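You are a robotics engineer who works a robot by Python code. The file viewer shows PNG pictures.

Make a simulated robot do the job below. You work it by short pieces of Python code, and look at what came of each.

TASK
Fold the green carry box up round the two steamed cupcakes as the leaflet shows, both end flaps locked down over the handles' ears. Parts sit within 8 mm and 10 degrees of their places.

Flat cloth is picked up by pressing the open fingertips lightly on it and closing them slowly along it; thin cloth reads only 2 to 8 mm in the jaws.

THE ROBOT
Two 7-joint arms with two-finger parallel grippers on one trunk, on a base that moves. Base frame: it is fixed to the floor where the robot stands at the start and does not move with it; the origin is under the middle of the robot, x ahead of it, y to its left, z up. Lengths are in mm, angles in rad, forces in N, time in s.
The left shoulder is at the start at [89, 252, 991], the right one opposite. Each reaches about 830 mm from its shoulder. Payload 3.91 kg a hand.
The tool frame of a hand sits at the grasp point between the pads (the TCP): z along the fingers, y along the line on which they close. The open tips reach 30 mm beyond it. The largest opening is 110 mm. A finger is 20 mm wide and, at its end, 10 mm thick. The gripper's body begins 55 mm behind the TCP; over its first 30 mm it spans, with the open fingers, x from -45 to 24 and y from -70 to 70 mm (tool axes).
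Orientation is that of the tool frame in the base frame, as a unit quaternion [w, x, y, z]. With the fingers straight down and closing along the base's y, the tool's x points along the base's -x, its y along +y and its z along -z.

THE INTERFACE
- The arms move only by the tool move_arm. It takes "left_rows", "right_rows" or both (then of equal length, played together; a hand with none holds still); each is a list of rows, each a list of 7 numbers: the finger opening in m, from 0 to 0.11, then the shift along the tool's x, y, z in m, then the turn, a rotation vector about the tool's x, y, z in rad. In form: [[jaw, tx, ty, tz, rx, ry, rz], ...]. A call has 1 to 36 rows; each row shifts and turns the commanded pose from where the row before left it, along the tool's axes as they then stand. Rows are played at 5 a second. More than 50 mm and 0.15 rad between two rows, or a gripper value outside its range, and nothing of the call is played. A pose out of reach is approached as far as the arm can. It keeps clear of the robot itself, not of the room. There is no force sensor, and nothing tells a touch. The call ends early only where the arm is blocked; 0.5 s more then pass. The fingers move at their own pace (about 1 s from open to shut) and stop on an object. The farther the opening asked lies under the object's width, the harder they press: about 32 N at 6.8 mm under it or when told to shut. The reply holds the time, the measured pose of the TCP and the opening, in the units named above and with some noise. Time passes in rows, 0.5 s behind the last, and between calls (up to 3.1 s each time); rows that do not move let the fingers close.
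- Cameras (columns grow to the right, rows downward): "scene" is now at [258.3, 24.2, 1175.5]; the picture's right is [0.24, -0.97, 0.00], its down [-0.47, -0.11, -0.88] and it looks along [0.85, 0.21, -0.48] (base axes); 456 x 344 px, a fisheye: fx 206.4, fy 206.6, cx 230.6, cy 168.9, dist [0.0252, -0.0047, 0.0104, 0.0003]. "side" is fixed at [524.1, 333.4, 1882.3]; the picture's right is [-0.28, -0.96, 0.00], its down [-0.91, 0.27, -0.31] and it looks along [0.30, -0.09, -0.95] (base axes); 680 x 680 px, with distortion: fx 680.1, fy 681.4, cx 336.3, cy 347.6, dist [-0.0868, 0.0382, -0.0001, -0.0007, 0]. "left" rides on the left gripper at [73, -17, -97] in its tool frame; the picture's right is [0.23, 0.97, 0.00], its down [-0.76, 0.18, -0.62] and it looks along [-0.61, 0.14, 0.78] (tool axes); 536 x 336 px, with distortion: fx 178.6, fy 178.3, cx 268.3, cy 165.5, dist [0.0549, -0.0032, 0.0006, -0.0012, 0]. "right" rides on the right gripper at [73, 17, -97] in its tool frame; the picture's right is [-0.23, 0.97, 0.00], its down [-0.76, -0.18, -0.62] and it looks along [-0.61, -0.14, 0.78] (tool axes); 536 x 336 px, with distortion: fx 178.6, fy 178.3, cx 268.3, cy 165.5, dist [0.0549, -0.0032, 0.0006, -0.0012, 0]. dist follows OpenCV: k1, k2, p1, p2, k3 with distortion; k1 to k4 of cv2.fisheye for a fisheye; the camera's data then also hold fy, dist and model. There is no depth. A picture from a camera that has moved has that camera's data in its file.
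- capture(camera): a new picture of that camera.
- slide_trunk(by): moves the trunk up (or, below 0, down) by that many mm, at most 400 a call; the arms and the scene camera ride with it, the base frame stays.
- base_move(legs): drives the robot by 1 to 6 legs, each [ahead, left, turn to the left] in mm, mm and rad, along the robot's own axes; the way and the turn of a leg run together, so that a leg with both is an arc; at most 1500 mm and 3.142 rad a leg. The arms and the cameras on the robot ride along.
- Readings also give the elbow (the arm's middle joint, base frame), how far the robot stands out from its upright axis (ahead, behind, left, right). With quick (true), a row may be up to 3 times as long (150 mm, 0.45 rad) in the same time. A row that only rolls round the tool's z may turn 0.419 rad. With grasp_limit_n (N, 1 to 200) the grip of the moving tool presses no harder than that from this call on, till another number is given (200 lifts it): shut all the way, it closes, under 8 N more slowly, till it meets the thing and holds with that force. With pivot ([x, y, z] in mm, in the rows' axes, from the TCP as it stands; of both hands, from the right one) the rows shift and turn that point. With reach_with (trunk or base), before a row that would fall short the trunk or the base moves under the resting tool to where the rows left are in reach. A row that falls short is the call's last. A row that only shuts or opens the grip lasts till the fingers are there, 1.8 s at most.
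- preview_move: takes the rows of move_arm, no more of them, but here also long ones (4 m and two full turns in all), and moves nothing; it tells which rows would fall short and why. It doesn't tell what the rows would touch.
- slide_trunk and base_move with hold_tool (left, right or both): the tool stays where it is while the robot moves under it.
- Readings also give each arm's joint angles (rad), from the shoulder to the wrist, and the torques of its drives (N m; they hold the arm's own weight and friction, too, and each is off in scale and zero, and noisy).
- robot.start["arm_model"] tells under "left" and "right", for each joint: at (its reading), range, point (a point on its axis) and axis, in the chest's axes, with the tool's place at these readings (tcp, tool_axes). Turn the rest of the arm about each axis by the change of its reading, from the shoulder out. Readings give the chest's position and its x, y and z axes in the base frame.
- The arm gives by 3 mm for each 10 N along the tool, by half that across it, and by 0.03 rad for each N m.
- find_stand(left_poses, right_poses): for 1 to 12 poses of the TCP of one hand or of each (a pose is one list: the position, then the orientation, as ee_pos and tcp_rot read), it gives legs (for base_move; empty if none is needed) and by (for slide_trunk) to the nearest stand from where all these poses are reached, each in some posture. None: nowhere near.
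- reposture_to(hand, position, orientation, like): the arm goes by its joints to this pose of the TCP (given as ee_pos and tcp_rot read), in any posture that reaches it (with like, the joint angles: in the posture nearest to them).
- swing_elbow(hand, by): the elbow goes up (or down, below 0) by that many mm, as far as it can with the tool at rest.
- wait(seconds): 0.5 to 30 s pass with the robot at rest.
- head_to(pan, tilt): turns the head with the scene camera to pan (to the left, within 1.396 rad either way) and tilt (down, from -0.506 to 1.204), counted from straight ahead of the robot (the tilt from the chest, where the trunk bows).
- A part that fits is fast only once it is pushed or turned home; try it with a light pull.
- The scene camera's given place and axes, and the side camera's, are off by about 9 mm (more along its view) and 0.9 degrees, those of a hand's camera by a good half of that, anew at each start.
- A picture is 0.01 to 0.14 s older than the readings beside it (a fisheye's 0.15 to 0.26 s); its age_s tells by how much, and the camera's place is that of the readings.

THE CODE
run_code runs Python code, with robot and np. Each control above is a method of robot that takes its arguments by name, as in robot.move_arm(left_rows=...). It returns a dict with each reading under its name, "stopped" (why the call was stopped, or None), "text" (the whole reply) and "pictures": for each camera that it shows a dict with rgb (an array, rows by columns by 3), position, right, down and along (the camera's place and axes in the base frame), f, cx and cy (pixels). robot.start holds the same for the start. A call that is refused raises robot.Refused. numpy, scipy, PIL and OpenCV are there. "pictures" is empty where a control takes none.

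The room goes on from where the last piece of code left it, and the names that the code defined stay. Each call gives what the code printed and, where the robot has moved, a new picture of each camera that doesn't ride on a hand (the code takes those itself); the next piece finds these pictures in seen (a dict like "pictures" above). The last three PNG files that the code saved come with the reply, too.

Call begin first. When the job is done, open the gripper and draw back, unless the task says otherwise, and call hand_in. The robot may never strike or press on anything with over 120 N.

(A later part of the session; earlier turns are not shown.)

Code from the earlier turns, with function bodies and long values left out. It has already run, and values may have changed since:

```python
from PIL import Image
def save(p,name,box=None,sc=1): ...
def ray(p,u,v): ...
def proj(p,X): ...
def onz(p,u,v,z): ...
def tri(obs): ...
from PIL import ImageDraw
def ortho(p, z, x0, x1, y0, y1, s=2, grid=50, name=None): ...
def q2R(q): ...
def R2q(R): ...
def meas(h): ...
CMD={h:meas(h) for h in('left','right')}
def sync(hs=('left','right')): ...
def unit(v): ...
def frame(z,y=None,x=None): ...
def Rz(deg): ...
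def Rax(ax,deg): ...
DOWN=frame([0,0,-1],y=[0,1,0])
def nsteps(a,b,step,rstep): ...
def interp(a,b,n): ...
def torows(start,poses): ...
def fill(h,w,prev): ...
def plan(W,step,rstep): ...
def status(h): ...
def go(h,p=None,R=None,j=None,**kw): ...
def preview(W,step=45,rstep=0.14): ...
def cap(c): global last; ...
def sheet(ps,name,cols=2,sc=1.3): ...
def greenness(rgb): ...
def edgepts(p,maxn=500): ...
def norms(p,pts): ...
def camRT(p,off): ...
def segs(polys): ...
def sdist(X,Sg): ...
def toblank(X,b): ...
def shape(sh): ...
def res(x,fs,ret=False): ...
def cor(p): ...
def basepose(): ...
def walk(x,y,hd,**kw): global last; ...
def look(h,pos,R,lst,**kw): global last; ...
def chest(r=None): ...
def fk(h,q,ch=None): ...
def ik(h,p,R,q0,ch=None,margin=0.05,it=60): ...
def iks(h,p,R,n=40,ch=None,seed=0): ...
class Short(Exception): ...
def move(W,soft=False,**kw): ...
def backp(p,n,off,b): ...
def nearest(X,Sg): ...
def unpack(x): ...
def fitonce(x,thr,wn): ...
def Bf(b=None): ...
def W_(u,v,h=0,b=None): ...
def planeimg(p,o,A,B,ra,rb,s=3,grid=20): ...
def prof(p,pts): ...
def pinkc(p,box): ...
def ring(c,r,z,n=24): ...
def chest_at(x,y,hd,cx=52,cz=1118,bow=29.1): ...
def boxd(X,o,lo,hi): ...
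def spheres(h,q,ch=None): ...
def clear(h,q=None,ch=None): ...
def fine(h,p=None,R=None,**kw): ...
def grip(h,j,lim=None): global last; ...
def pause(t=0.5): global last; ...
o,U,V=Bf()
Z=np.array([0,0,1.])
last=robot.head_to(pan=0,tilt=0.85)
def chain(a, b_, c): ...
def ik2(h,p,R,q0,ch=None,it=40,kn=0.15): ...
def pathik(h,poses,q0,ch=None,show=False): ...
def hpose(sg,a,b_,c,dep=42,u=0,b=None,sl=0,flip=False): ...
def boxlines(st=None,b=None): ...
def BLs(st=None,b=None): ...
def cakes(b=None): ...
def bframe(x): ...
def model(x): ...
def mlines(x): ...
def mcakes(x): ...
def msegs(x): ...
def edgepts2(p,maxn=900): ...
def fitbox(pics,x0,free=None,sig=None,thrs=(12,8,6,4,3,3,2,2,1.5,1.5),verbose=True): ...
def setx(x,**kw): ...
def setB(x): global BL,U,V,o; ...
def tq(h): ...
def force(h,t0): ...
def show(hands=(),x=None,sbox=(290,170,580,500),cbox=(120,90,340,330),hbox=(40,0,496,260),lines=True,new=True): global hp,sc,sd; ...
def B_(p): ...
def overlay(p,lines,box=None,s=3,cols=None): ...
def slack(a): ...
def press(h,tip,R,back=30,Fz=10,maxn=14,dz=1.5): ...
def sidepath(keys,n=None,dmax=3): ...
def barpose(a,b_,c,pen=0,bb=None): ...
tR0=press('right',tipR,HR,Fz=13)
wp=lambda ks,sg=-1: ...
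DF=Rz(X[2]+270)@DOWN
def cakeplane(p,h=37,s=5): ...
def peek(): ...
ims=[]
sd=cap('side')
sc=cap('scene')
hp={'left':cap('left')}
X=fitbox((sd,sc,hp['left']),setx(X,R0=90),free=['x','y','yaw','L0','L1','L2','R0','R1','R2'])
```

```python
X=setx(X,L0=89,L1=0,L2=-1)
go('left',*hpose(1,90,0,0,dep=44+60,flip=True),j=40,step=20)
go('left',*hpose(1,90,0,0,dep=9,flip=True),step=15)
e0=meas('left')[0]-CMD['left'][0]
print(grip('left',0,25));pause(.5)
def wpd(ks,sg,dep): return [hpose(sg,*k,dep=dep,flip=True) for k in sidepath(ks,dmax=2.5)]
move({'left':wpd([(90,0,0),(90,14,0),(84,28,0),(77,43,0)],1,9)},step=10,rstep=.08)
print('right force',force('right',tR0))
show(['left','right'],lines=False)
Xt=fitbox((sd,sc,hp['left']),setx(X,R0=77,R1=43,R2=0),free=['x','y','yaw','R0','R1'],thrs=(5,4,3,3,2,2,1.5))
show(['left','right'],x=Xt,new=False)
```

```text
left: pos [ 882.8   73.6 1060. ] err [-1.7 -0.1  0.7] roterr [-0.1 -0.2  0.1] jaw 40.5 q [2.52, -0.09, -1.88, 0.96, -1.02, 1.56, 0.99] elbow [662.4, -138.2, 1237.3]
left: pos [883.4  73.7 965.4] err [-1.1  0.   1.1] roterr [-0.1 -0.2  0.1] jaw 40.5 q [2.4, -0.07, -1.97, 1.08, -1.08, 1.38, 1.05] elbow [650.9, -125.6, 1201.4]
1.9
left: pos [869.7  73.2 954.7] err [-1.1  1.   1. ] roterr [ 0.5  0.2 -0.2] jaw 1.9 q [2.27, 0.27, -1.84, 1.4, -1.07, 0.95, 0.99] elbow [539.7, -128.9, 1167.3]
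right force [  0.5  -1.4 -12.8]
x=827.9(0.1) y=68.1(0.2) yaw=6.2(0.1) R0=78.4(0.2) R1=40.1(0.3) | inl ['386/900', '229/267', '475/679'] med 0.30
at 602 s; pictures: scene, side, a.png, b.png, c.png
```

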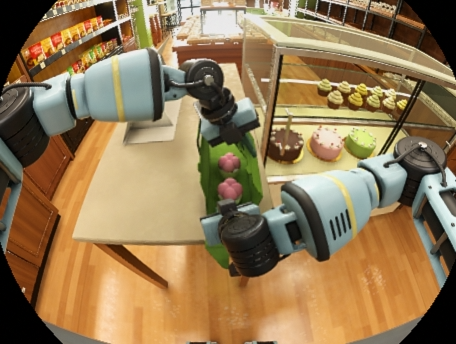

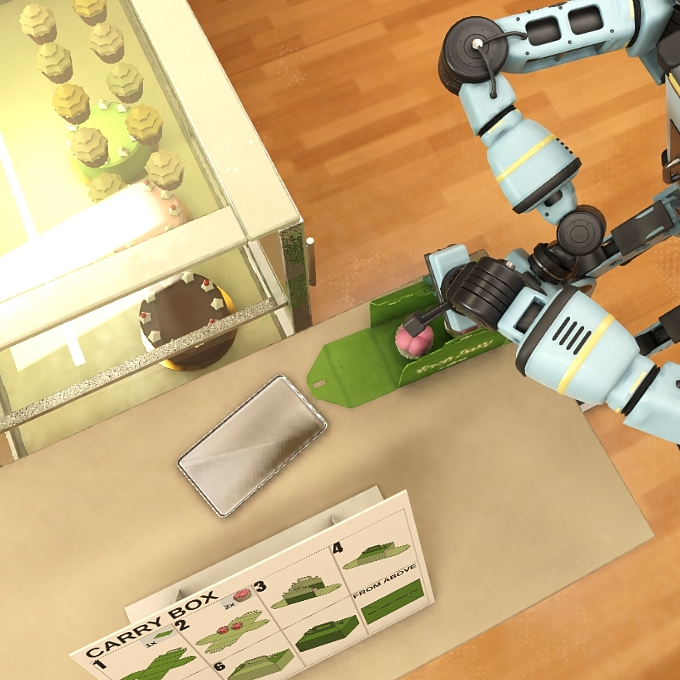

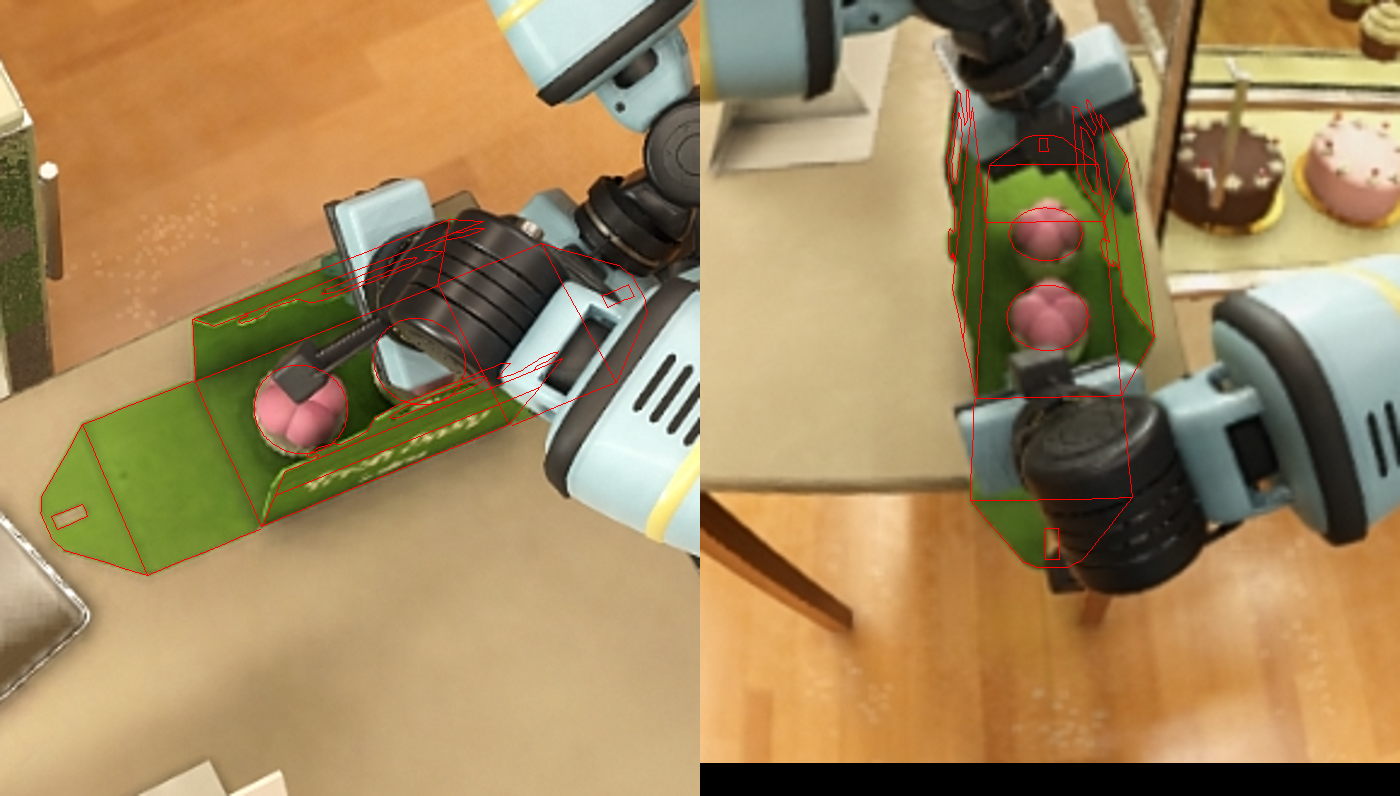

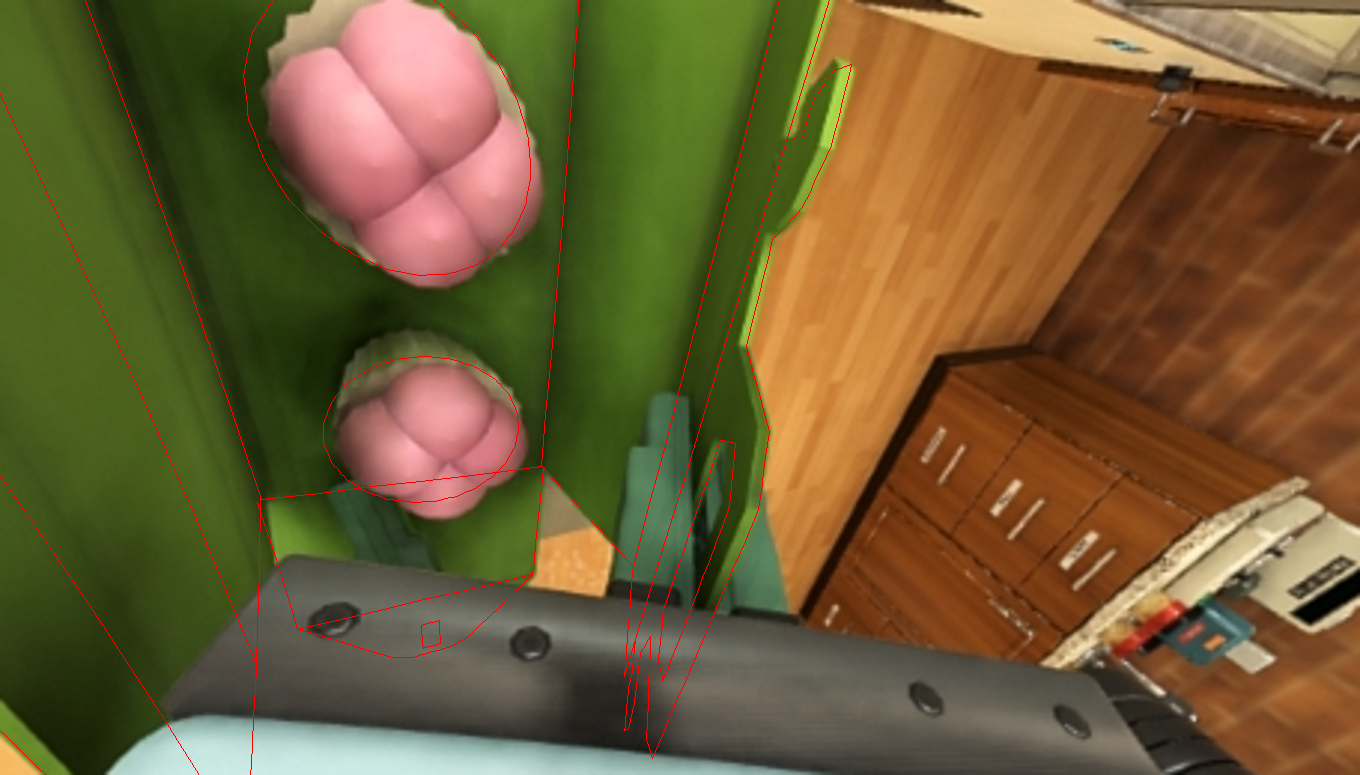

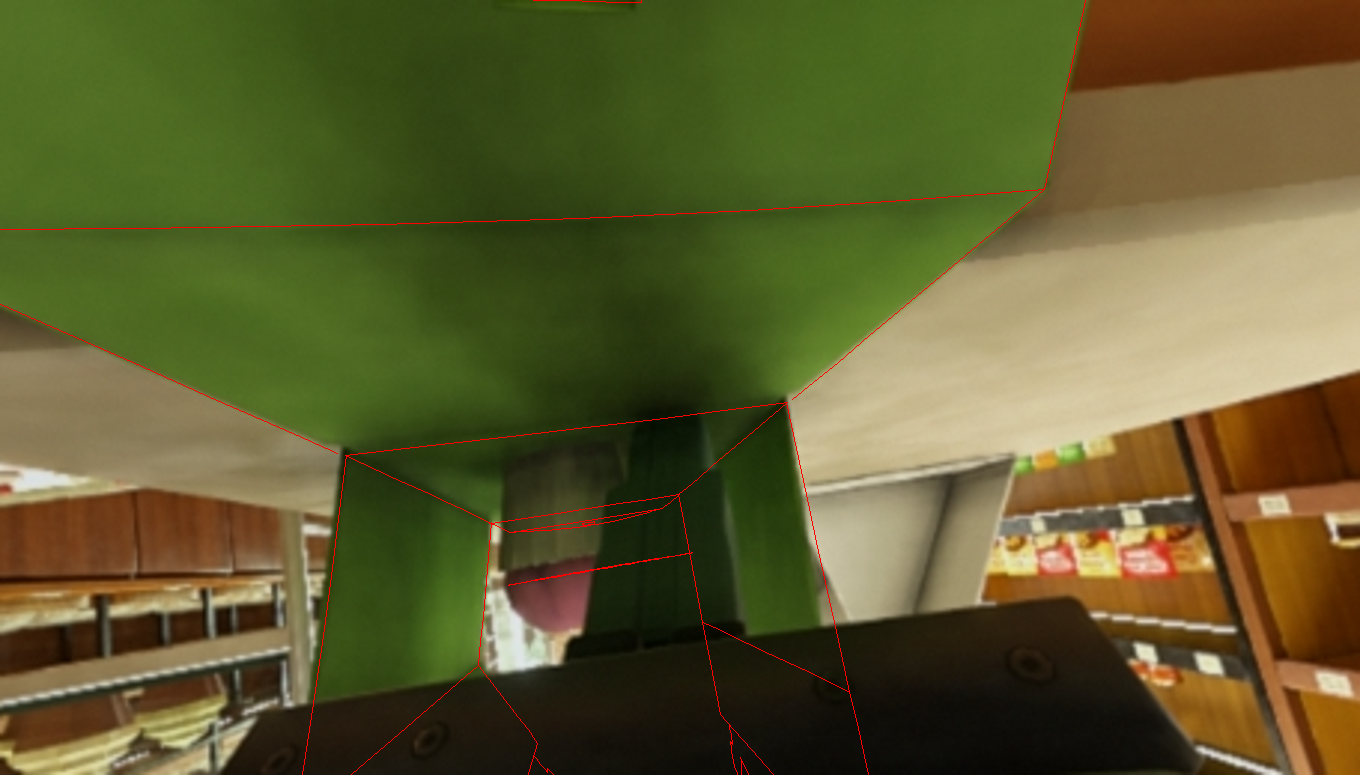

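```python
X=setx(X,x=Xt[0],y=Xt[1],yaw=Xt[2])
pause(15)
move({'left':wpd([(77,43,0),(88,24,0)],1,9)},step=10,rstep=.08)
print(grip('left',30));pause(.7)
go('left',*hpose(1,88,24,0,dep=44,flip=True),step=10)
show(['left','right'],lines=False)
X=fitbox((sd,sc,hp['left']),setx(X,R0=88,R1=24,R2=0),free=['x','y','yaw','R0','R1','R2'],thrs=(8,5,4,3,3,2,2,1.5));setB(X)
show(['left','right'],new=False)
```

```text
Traceback (most recent call last):
  File "code66", line 2, in <module>
    X=setx(X,x=Xt[0],y=Xt[1],yaw=Xt[2])
TypeError: setx() got multiple values for argument 'x'
at 602 s; pictures: none, as the robot has not moved
```

```python
X[:3]=Xt[:3]
pause(15)
move({'left':wpd([(77,43,0),(88,24,0)],1,9)},step=10,rstep=.08)
print(grip('left',30));pause(.7)
go('left',*hpose(1,88,24,0,dep=44,flip=True),step=10)
show(['left','right'],lines=False)
X=fitbox((sd,sc,hp['left']),setx(X,R0=88,R1=24,R2=0),free=['x','y','yaw','R0','R1','R2'],thrs=(8,5,4,3,3,2,2,1.5));setB(X)
show(['left','right'],new=False)
```

```text
left: pos [863.1  72.1 960.4] err [-0.4  0.7  0.8] roterr [-0.4  0.2 -0.4] jaw 1.9 q [2.33, 0.22, -1.87, 1.36, -1.08, 1.05, 1.02] elbow [555.3, -129.2, 1181.2]
29.9
left: pos [848.5  71.9 992.8] err [-2.   1.9  0.7] roterr [-0.1  0.1  0. ] jaw 29.9 q [2.37, 0.26, -1.84, 1.37, -1.05, 1.11, 1.01] elbow [545.3, -135.9, 1194.9]
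x=827.2(0.1) y=67.3(0.2) yaw=6.2(0.1) R0=87.5(0.2) R1=25.6(0.4) R2=-1.0(0.4) | inl ['402/900', '318/388', '686/900'] med 0.39
at 622 s; pictures: scene, side, a.png, b.png, c.png
```

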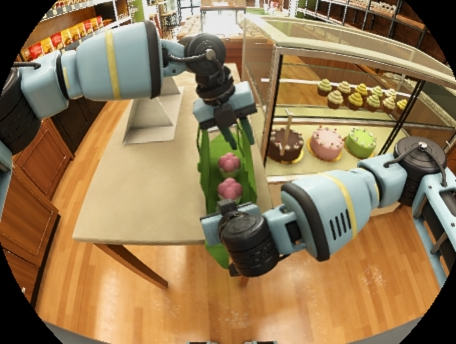

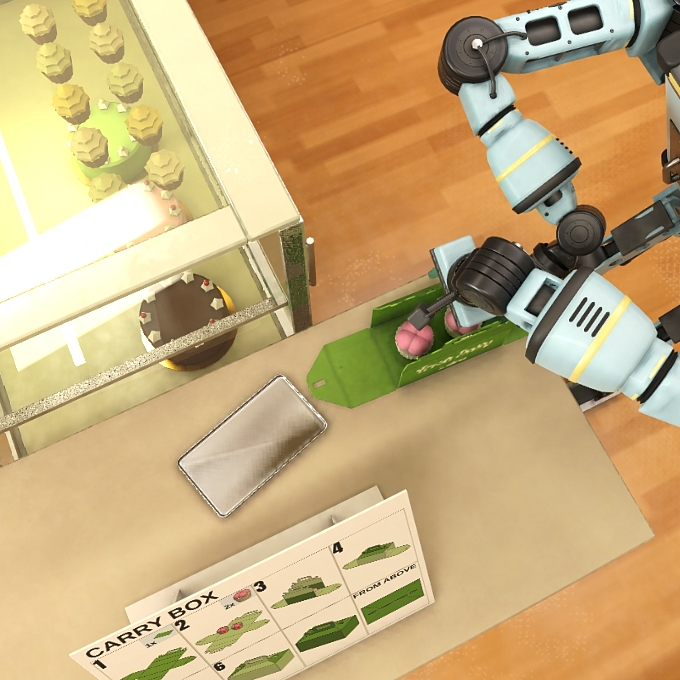

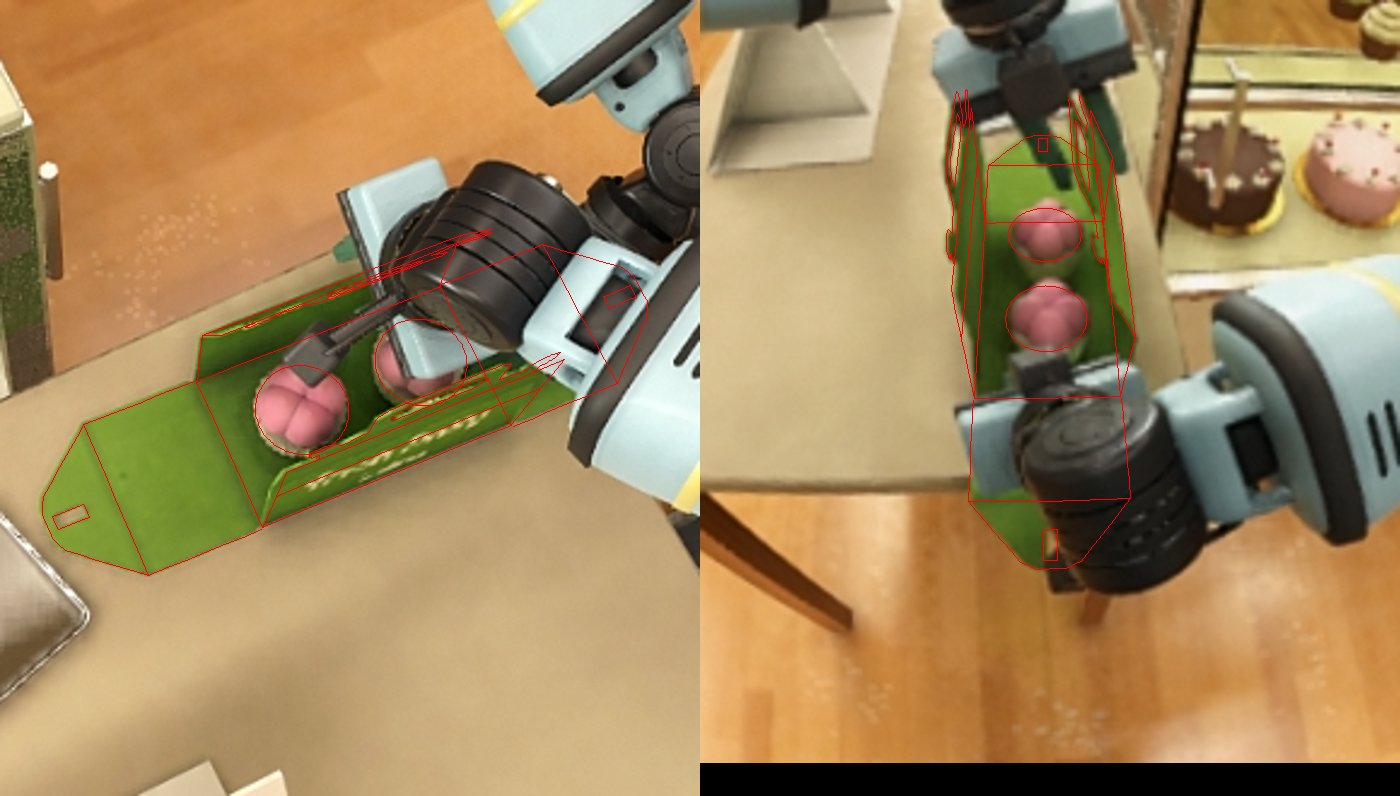

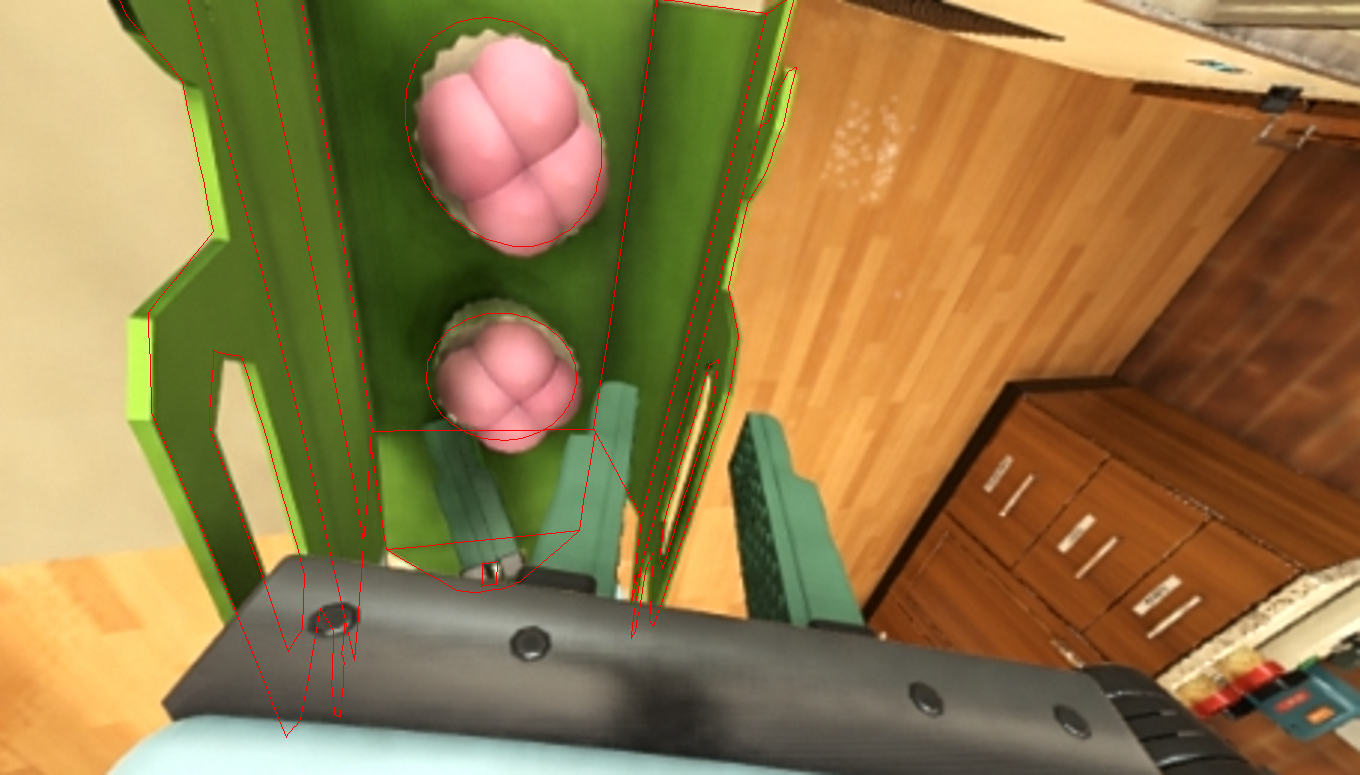

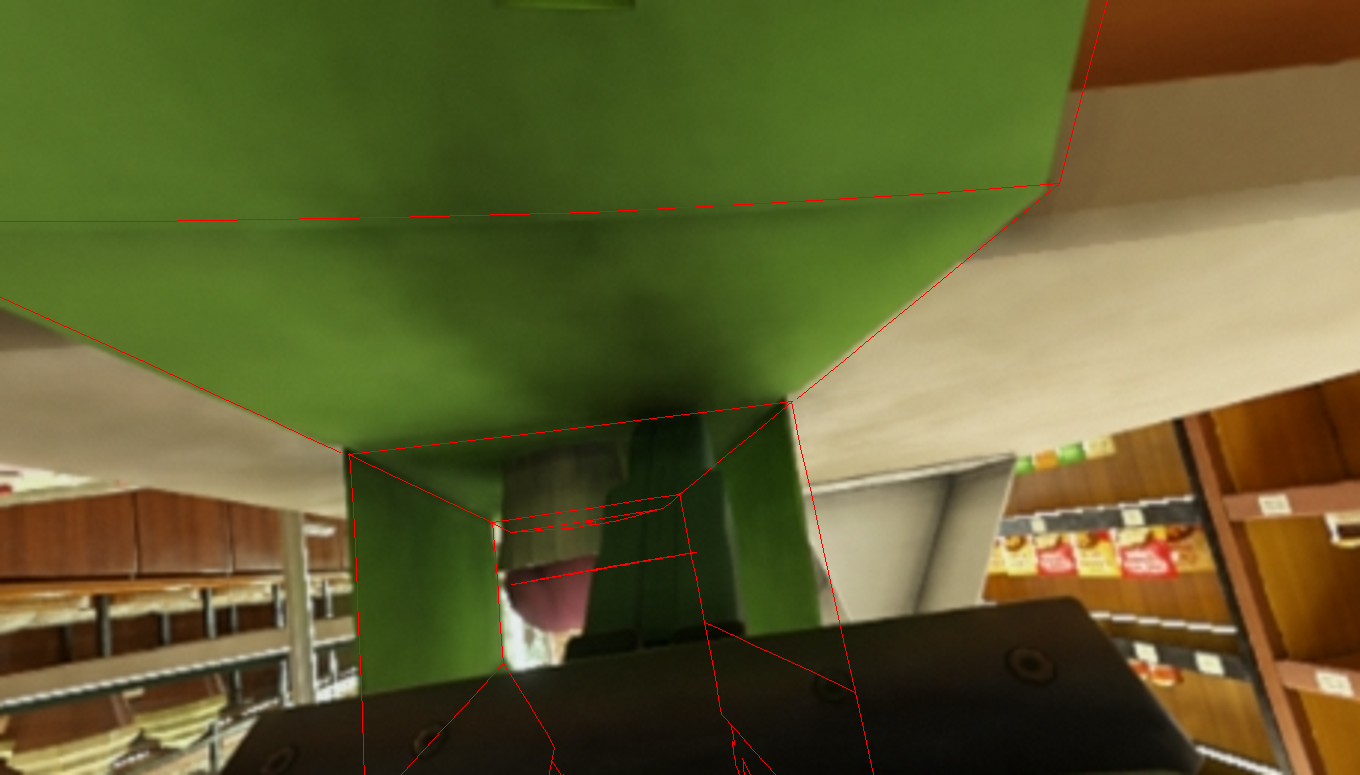

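```python
OFS={'left':np.zeros(3),'right':np.zeros(3)}
def track(h,poses,gain=.6,lim=11,every=1,pr=4):
    for i,(p,R) in enumerate(poses):
        go(h,p+OFS[h],R,verbose=False,tol=16,step=12,rstep=.1)
        e=meas(h)[0]-p;OFS[h]=OFS[h]-gain*e
        n=np.linalg.norm(OFS[h])
        if i%pr==0 or i==len(poses)-1: print(i,B_(p),'err',e,'ofs',OFS[h],last[h+'_opening'])
        if n>lim: print('offset limit',OFS[h]);OFS[h]*=lim/n;raise Short()
go('left',*hpose(1,87.5,25.6,-1,dep=44,flip=True),step=5)
print(grip('left',0,32));pause(.5);OFS['left'][:]=0
def wps(ks,sg,dmax=4): return [hpose(sg,*k,dep=44,flip=True) for k in sidepath(ks,dmax=dmax)]
track('left',wps([(87.5,25.6,-1),(82,45,-21),(84,60,-43)],1))
show(['left','right'],lines=False)
Xt=fitbox((sd,sc,hp['left']),setx(X,R0=84,R1=60,R2=-43),free=['x','y','yaw','R0','R1','R2'],thrs=(6,5,4,3,3,2,2,1.5))
show(['left','right'],x=Xt,new=False)
```

```text
left: pos [848.8  70.4 991.6] err [-0.1  0.7 -0. ] roterr [0.  0.1 0.1] jaw 29.9 q [2.37, 0.26, -1.84, 1.37, -1.05, 1.11, 1.01] elbow [543.3, -136.3, 1197.9]
1.1
0 [  0.   21.8 169.8] err [-0.9  1.8  0.6] ofs [ 0.5 -1.1 -0.4] 1.0
4 [ -0.   22.4 164.8] err [-0.2  0.8  1.8] ofs [ 1.5 -3.7 -3.5] 1.0
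8 [  0.   15.1 158.4] err [-0.3 -0.4 -0.7] ofs [ 1.2 -2.8 -3. ] 1.0
10 [ -0.   12.  154.5] err [-1.1  1.1 -0.4] ofs [ 1.4 -3.8 -3. ] 1.0
x=828.4(0.1) y=66.5(0.1) yaw=5.7(0.1) R0=85.2(0.1) R1=57.5(1.5) R2=-34.7(4.8) | inl ['399/900', '311/357', '473/761'] med 0.49
at 629 s; pictures: scene, side, a.png, b.png, c.png
```

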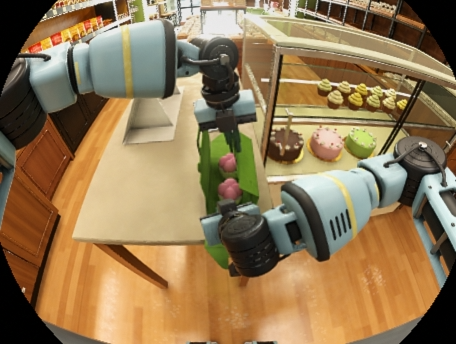

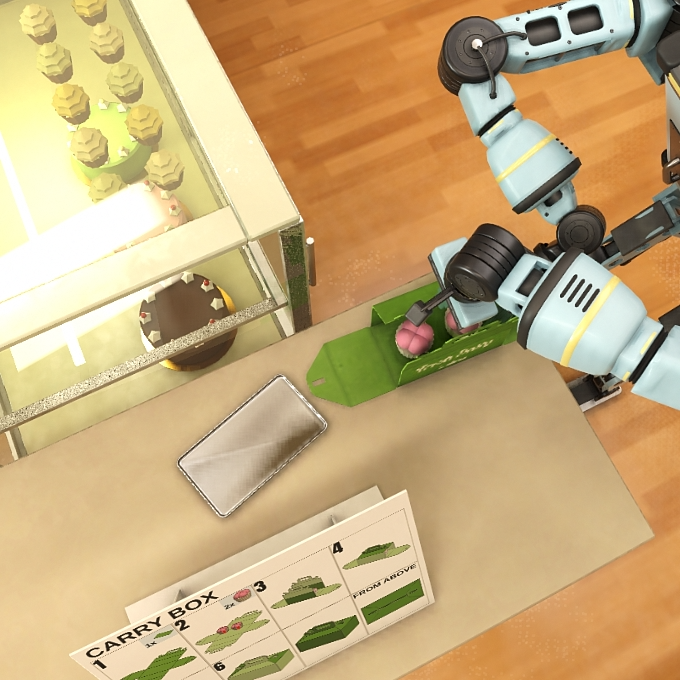

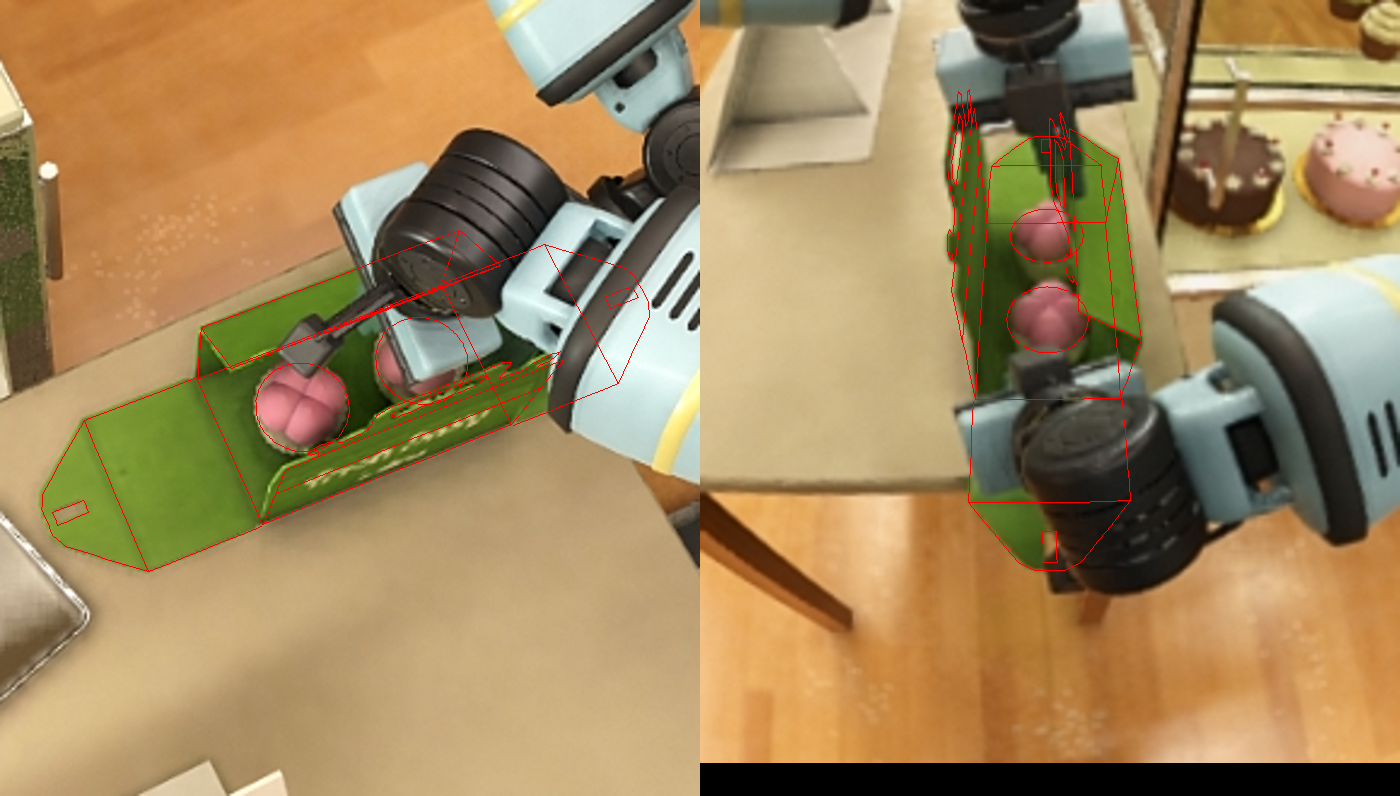

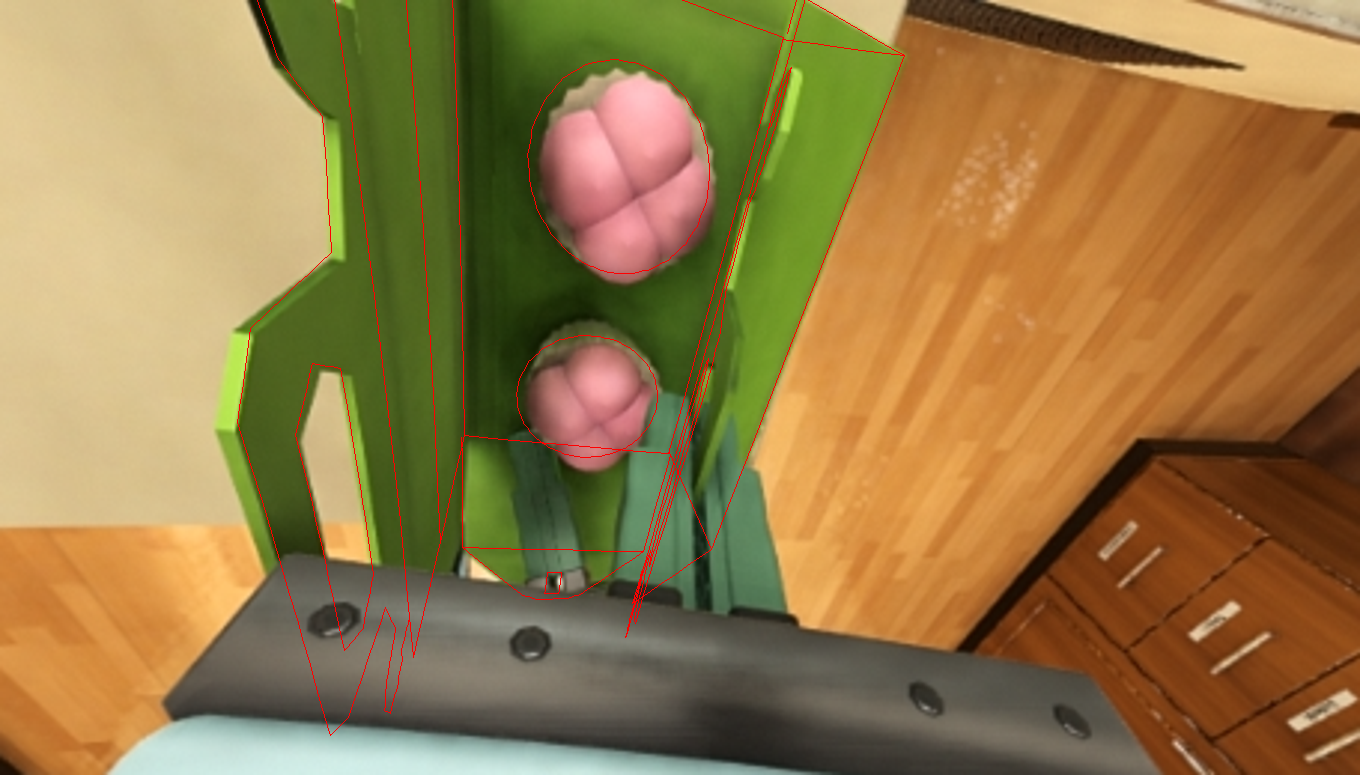

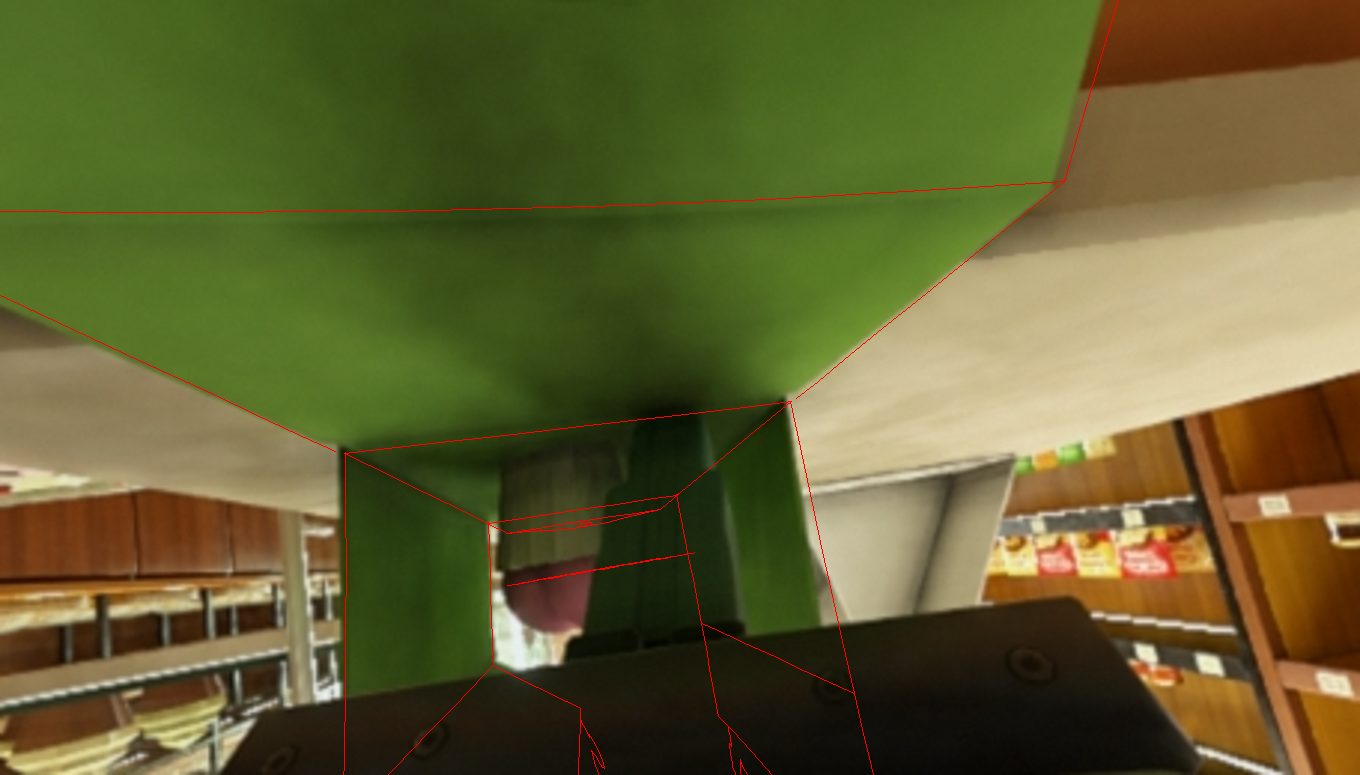

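```python
X[:3]=Xt[:3]
track('left',wps([(84,60,-43),(86,78,-76),(84,96,-100)],1))
show(['left','right'],lines=False)
Xt=fitbox((sd,sc,hp['left']),setx(X,R0=84,R1=96,R2=-100),free=['x','y','yaw','R0','R1'],thrs=(6,5,4,3,3,2,2,1.5))
show(['left','right'],x=Xt,new=False)
```

```text
0 [  0.   11.6 153. ] err [-0.7 -0.9 -0.5] ofs [ 1.8 -3.2 -2.7] 1.0
4 [ -0.   10.6 146.2] err [ 1.  -0.8  0.3] ofs [ 1.  -3.5 -2.3] 1.0
8 [ -0.   10.9 138.5] err [-0.4  0.   1.1] ofs [ 2.2 -4.1 -2.3] 1.0
12 [  0.   14.9 128. ] err [-0.2 -0.3 -0.1] ofs [ 1.  -2.5 -2.2] 1.0
14 [ -0.   17.6 122.5] err [-0.8  0.3  0.7] ofs [ 0.7 -2.  -2.7] 1.0
x=830.6(0.1) y=66.2(0.1) yaw=5.7(0.1) R0=86.1(0.1) R1=104.2(1.1) | inl ['384/900', '302/352', '615/900'] med 0.36
at 638 s; pictures: scene, side, a.png, b.png, c.png
```

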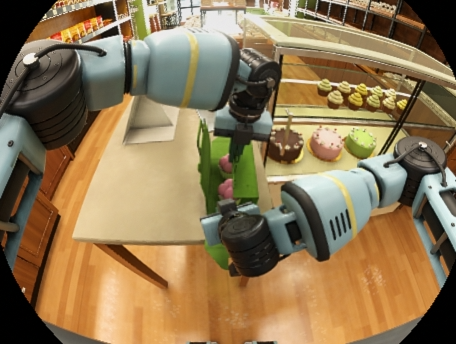

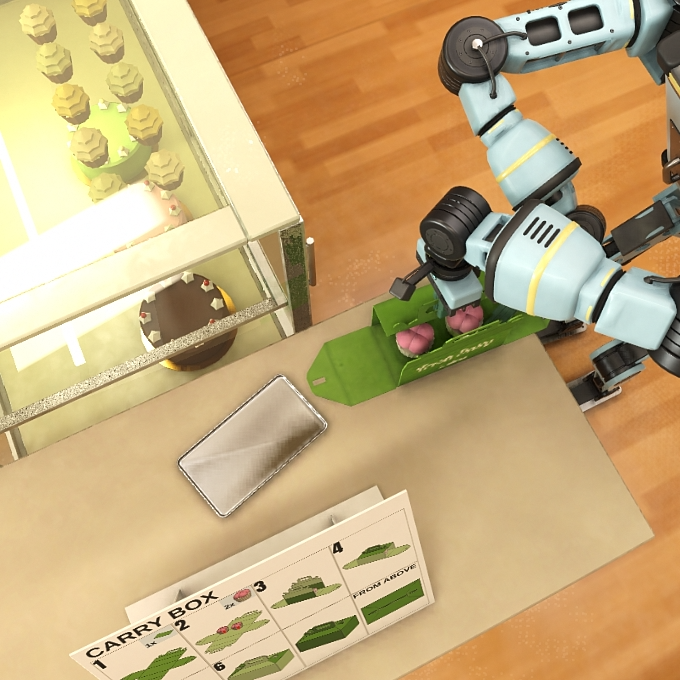

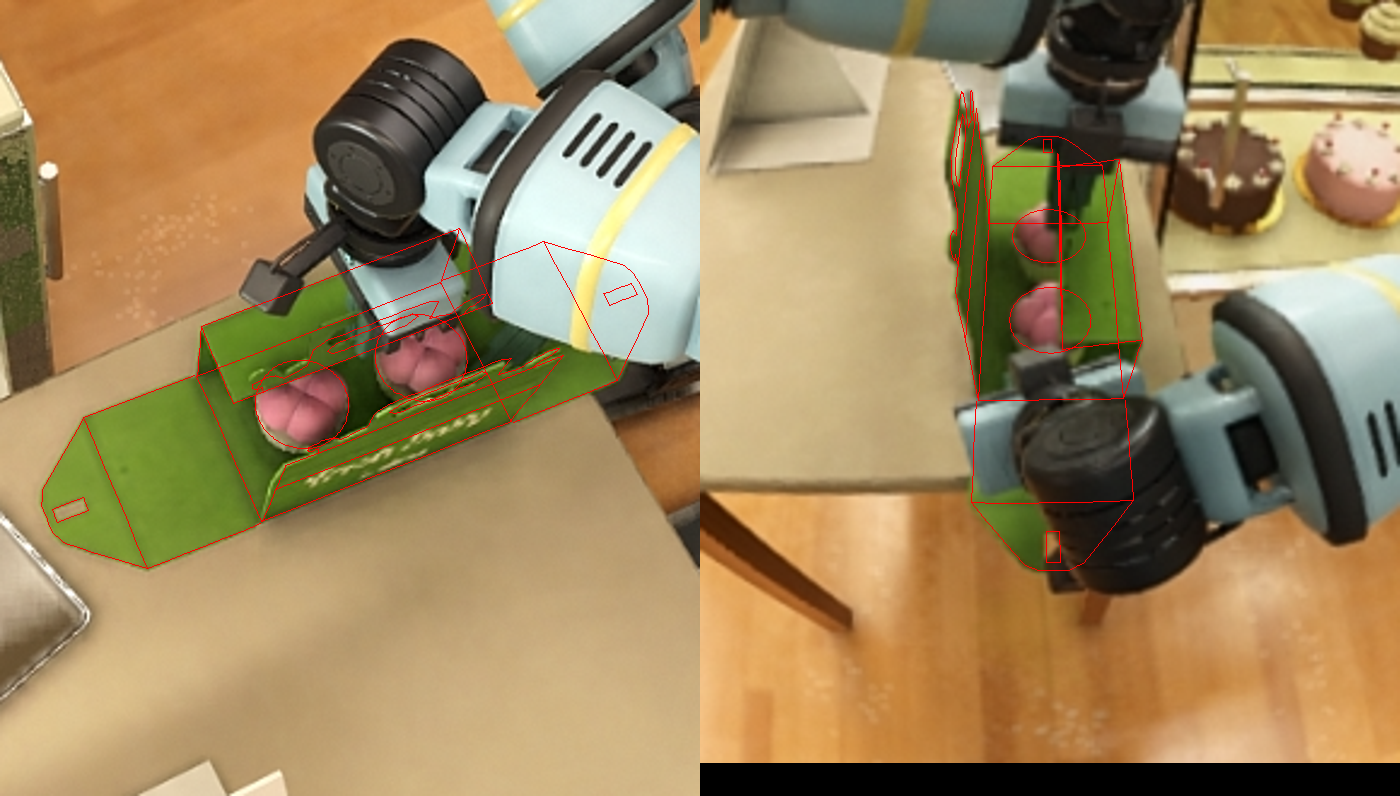

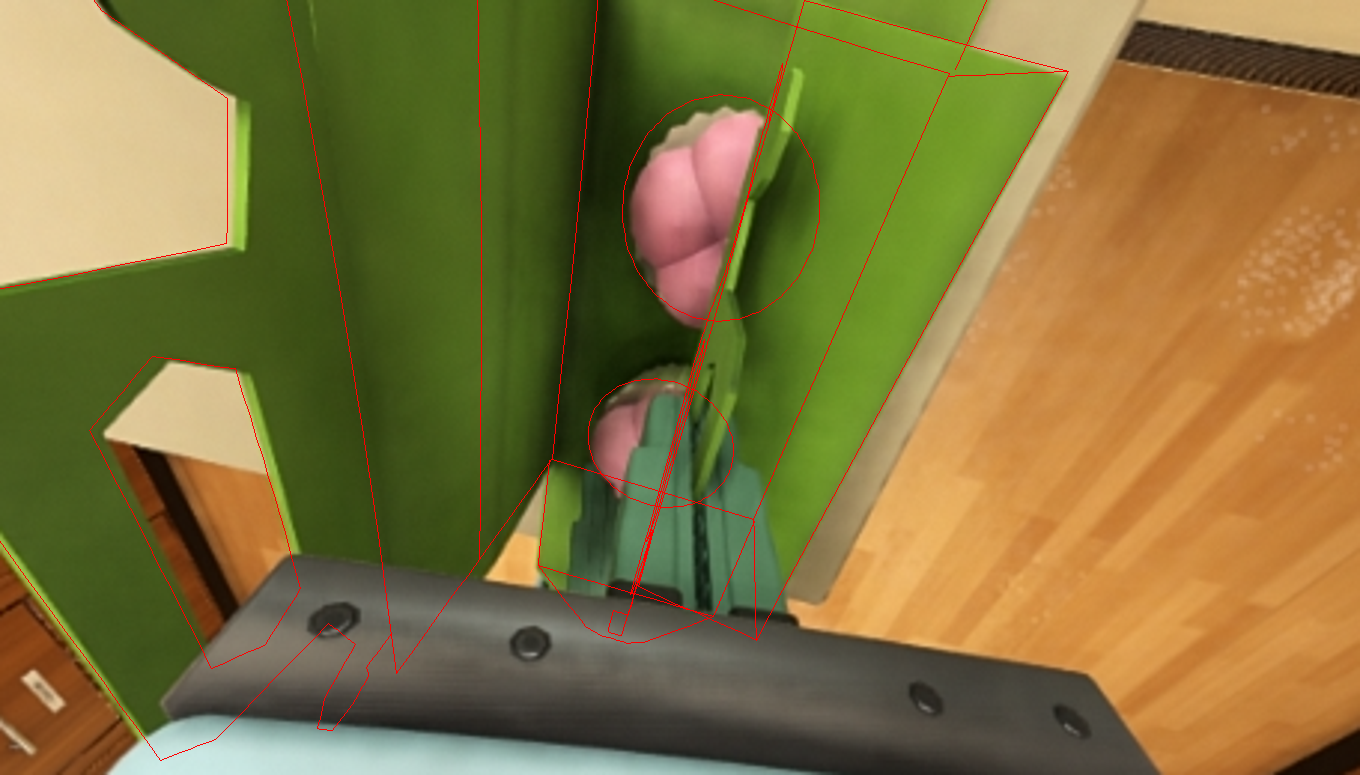

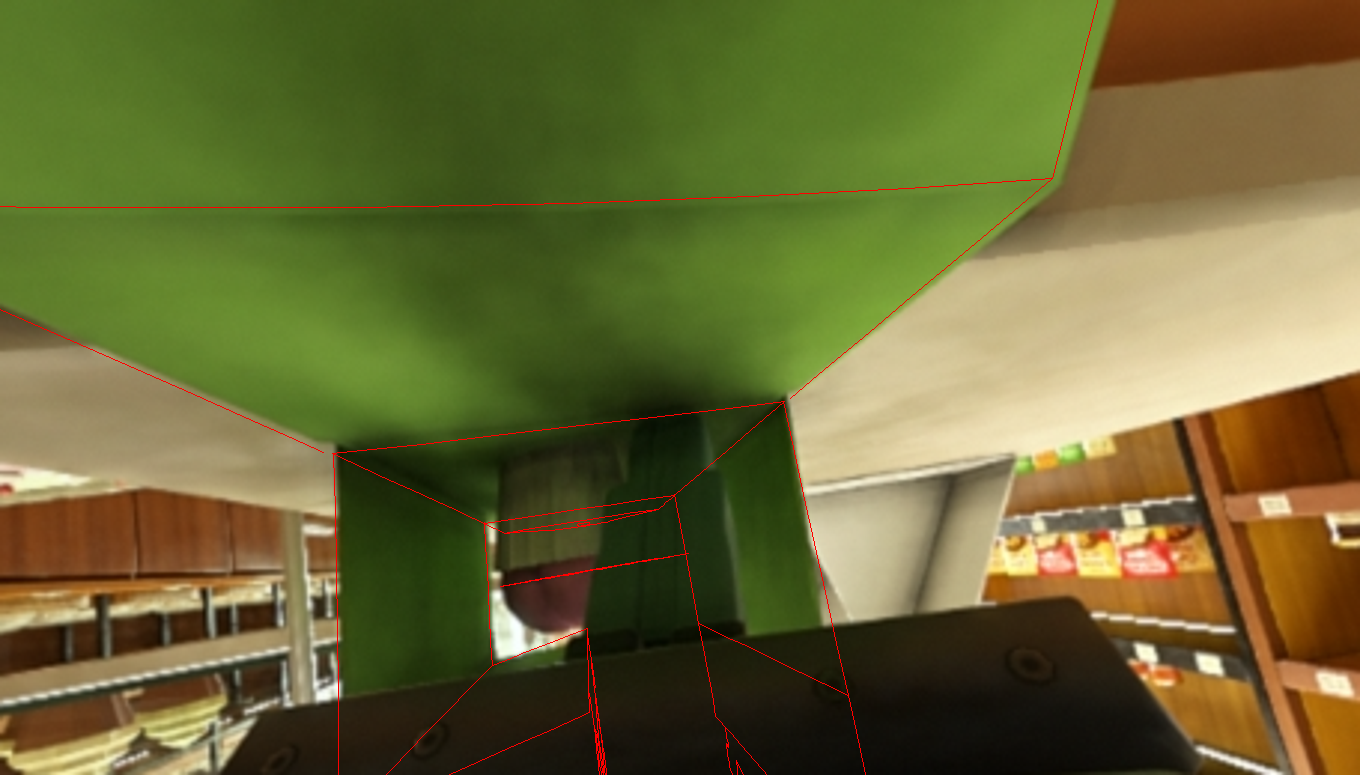

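```python
X[:3]=Xt[:3];setB(X)
track('left',wps([(86,94,-100),(80,108,-112)],1,3))
show(['left','right'],lines=False)
Xt=fitbox((sd,sc,hp['left']),setx(X,R0=80,R1=108,R2=-112),free=['x','y','yaw','R0'],thrs=(4,3,3,2,2,1.5))
show(['left','right'],x=Xt,new=False)
```

```text
0 [ -0.   17.1 121. ] err [-1.   1.8 -0.2] ofs [ 1.4 -3.1 -2.6] 1.0
4 [  0.   26.7 113.5] err [ 0.2 -0.9  0.5] ofs [ 1.6 -2.8 -1.9] 1.0
x=831.6(0.1) y=66.0(0.1) yaw=5.0(0.1) R0=80.5(0.2) | inl ['390/900', '309/356', '301/900'] med 0.32
at 641 s; pictures: scene, side, a.png, b.png, c.png
```

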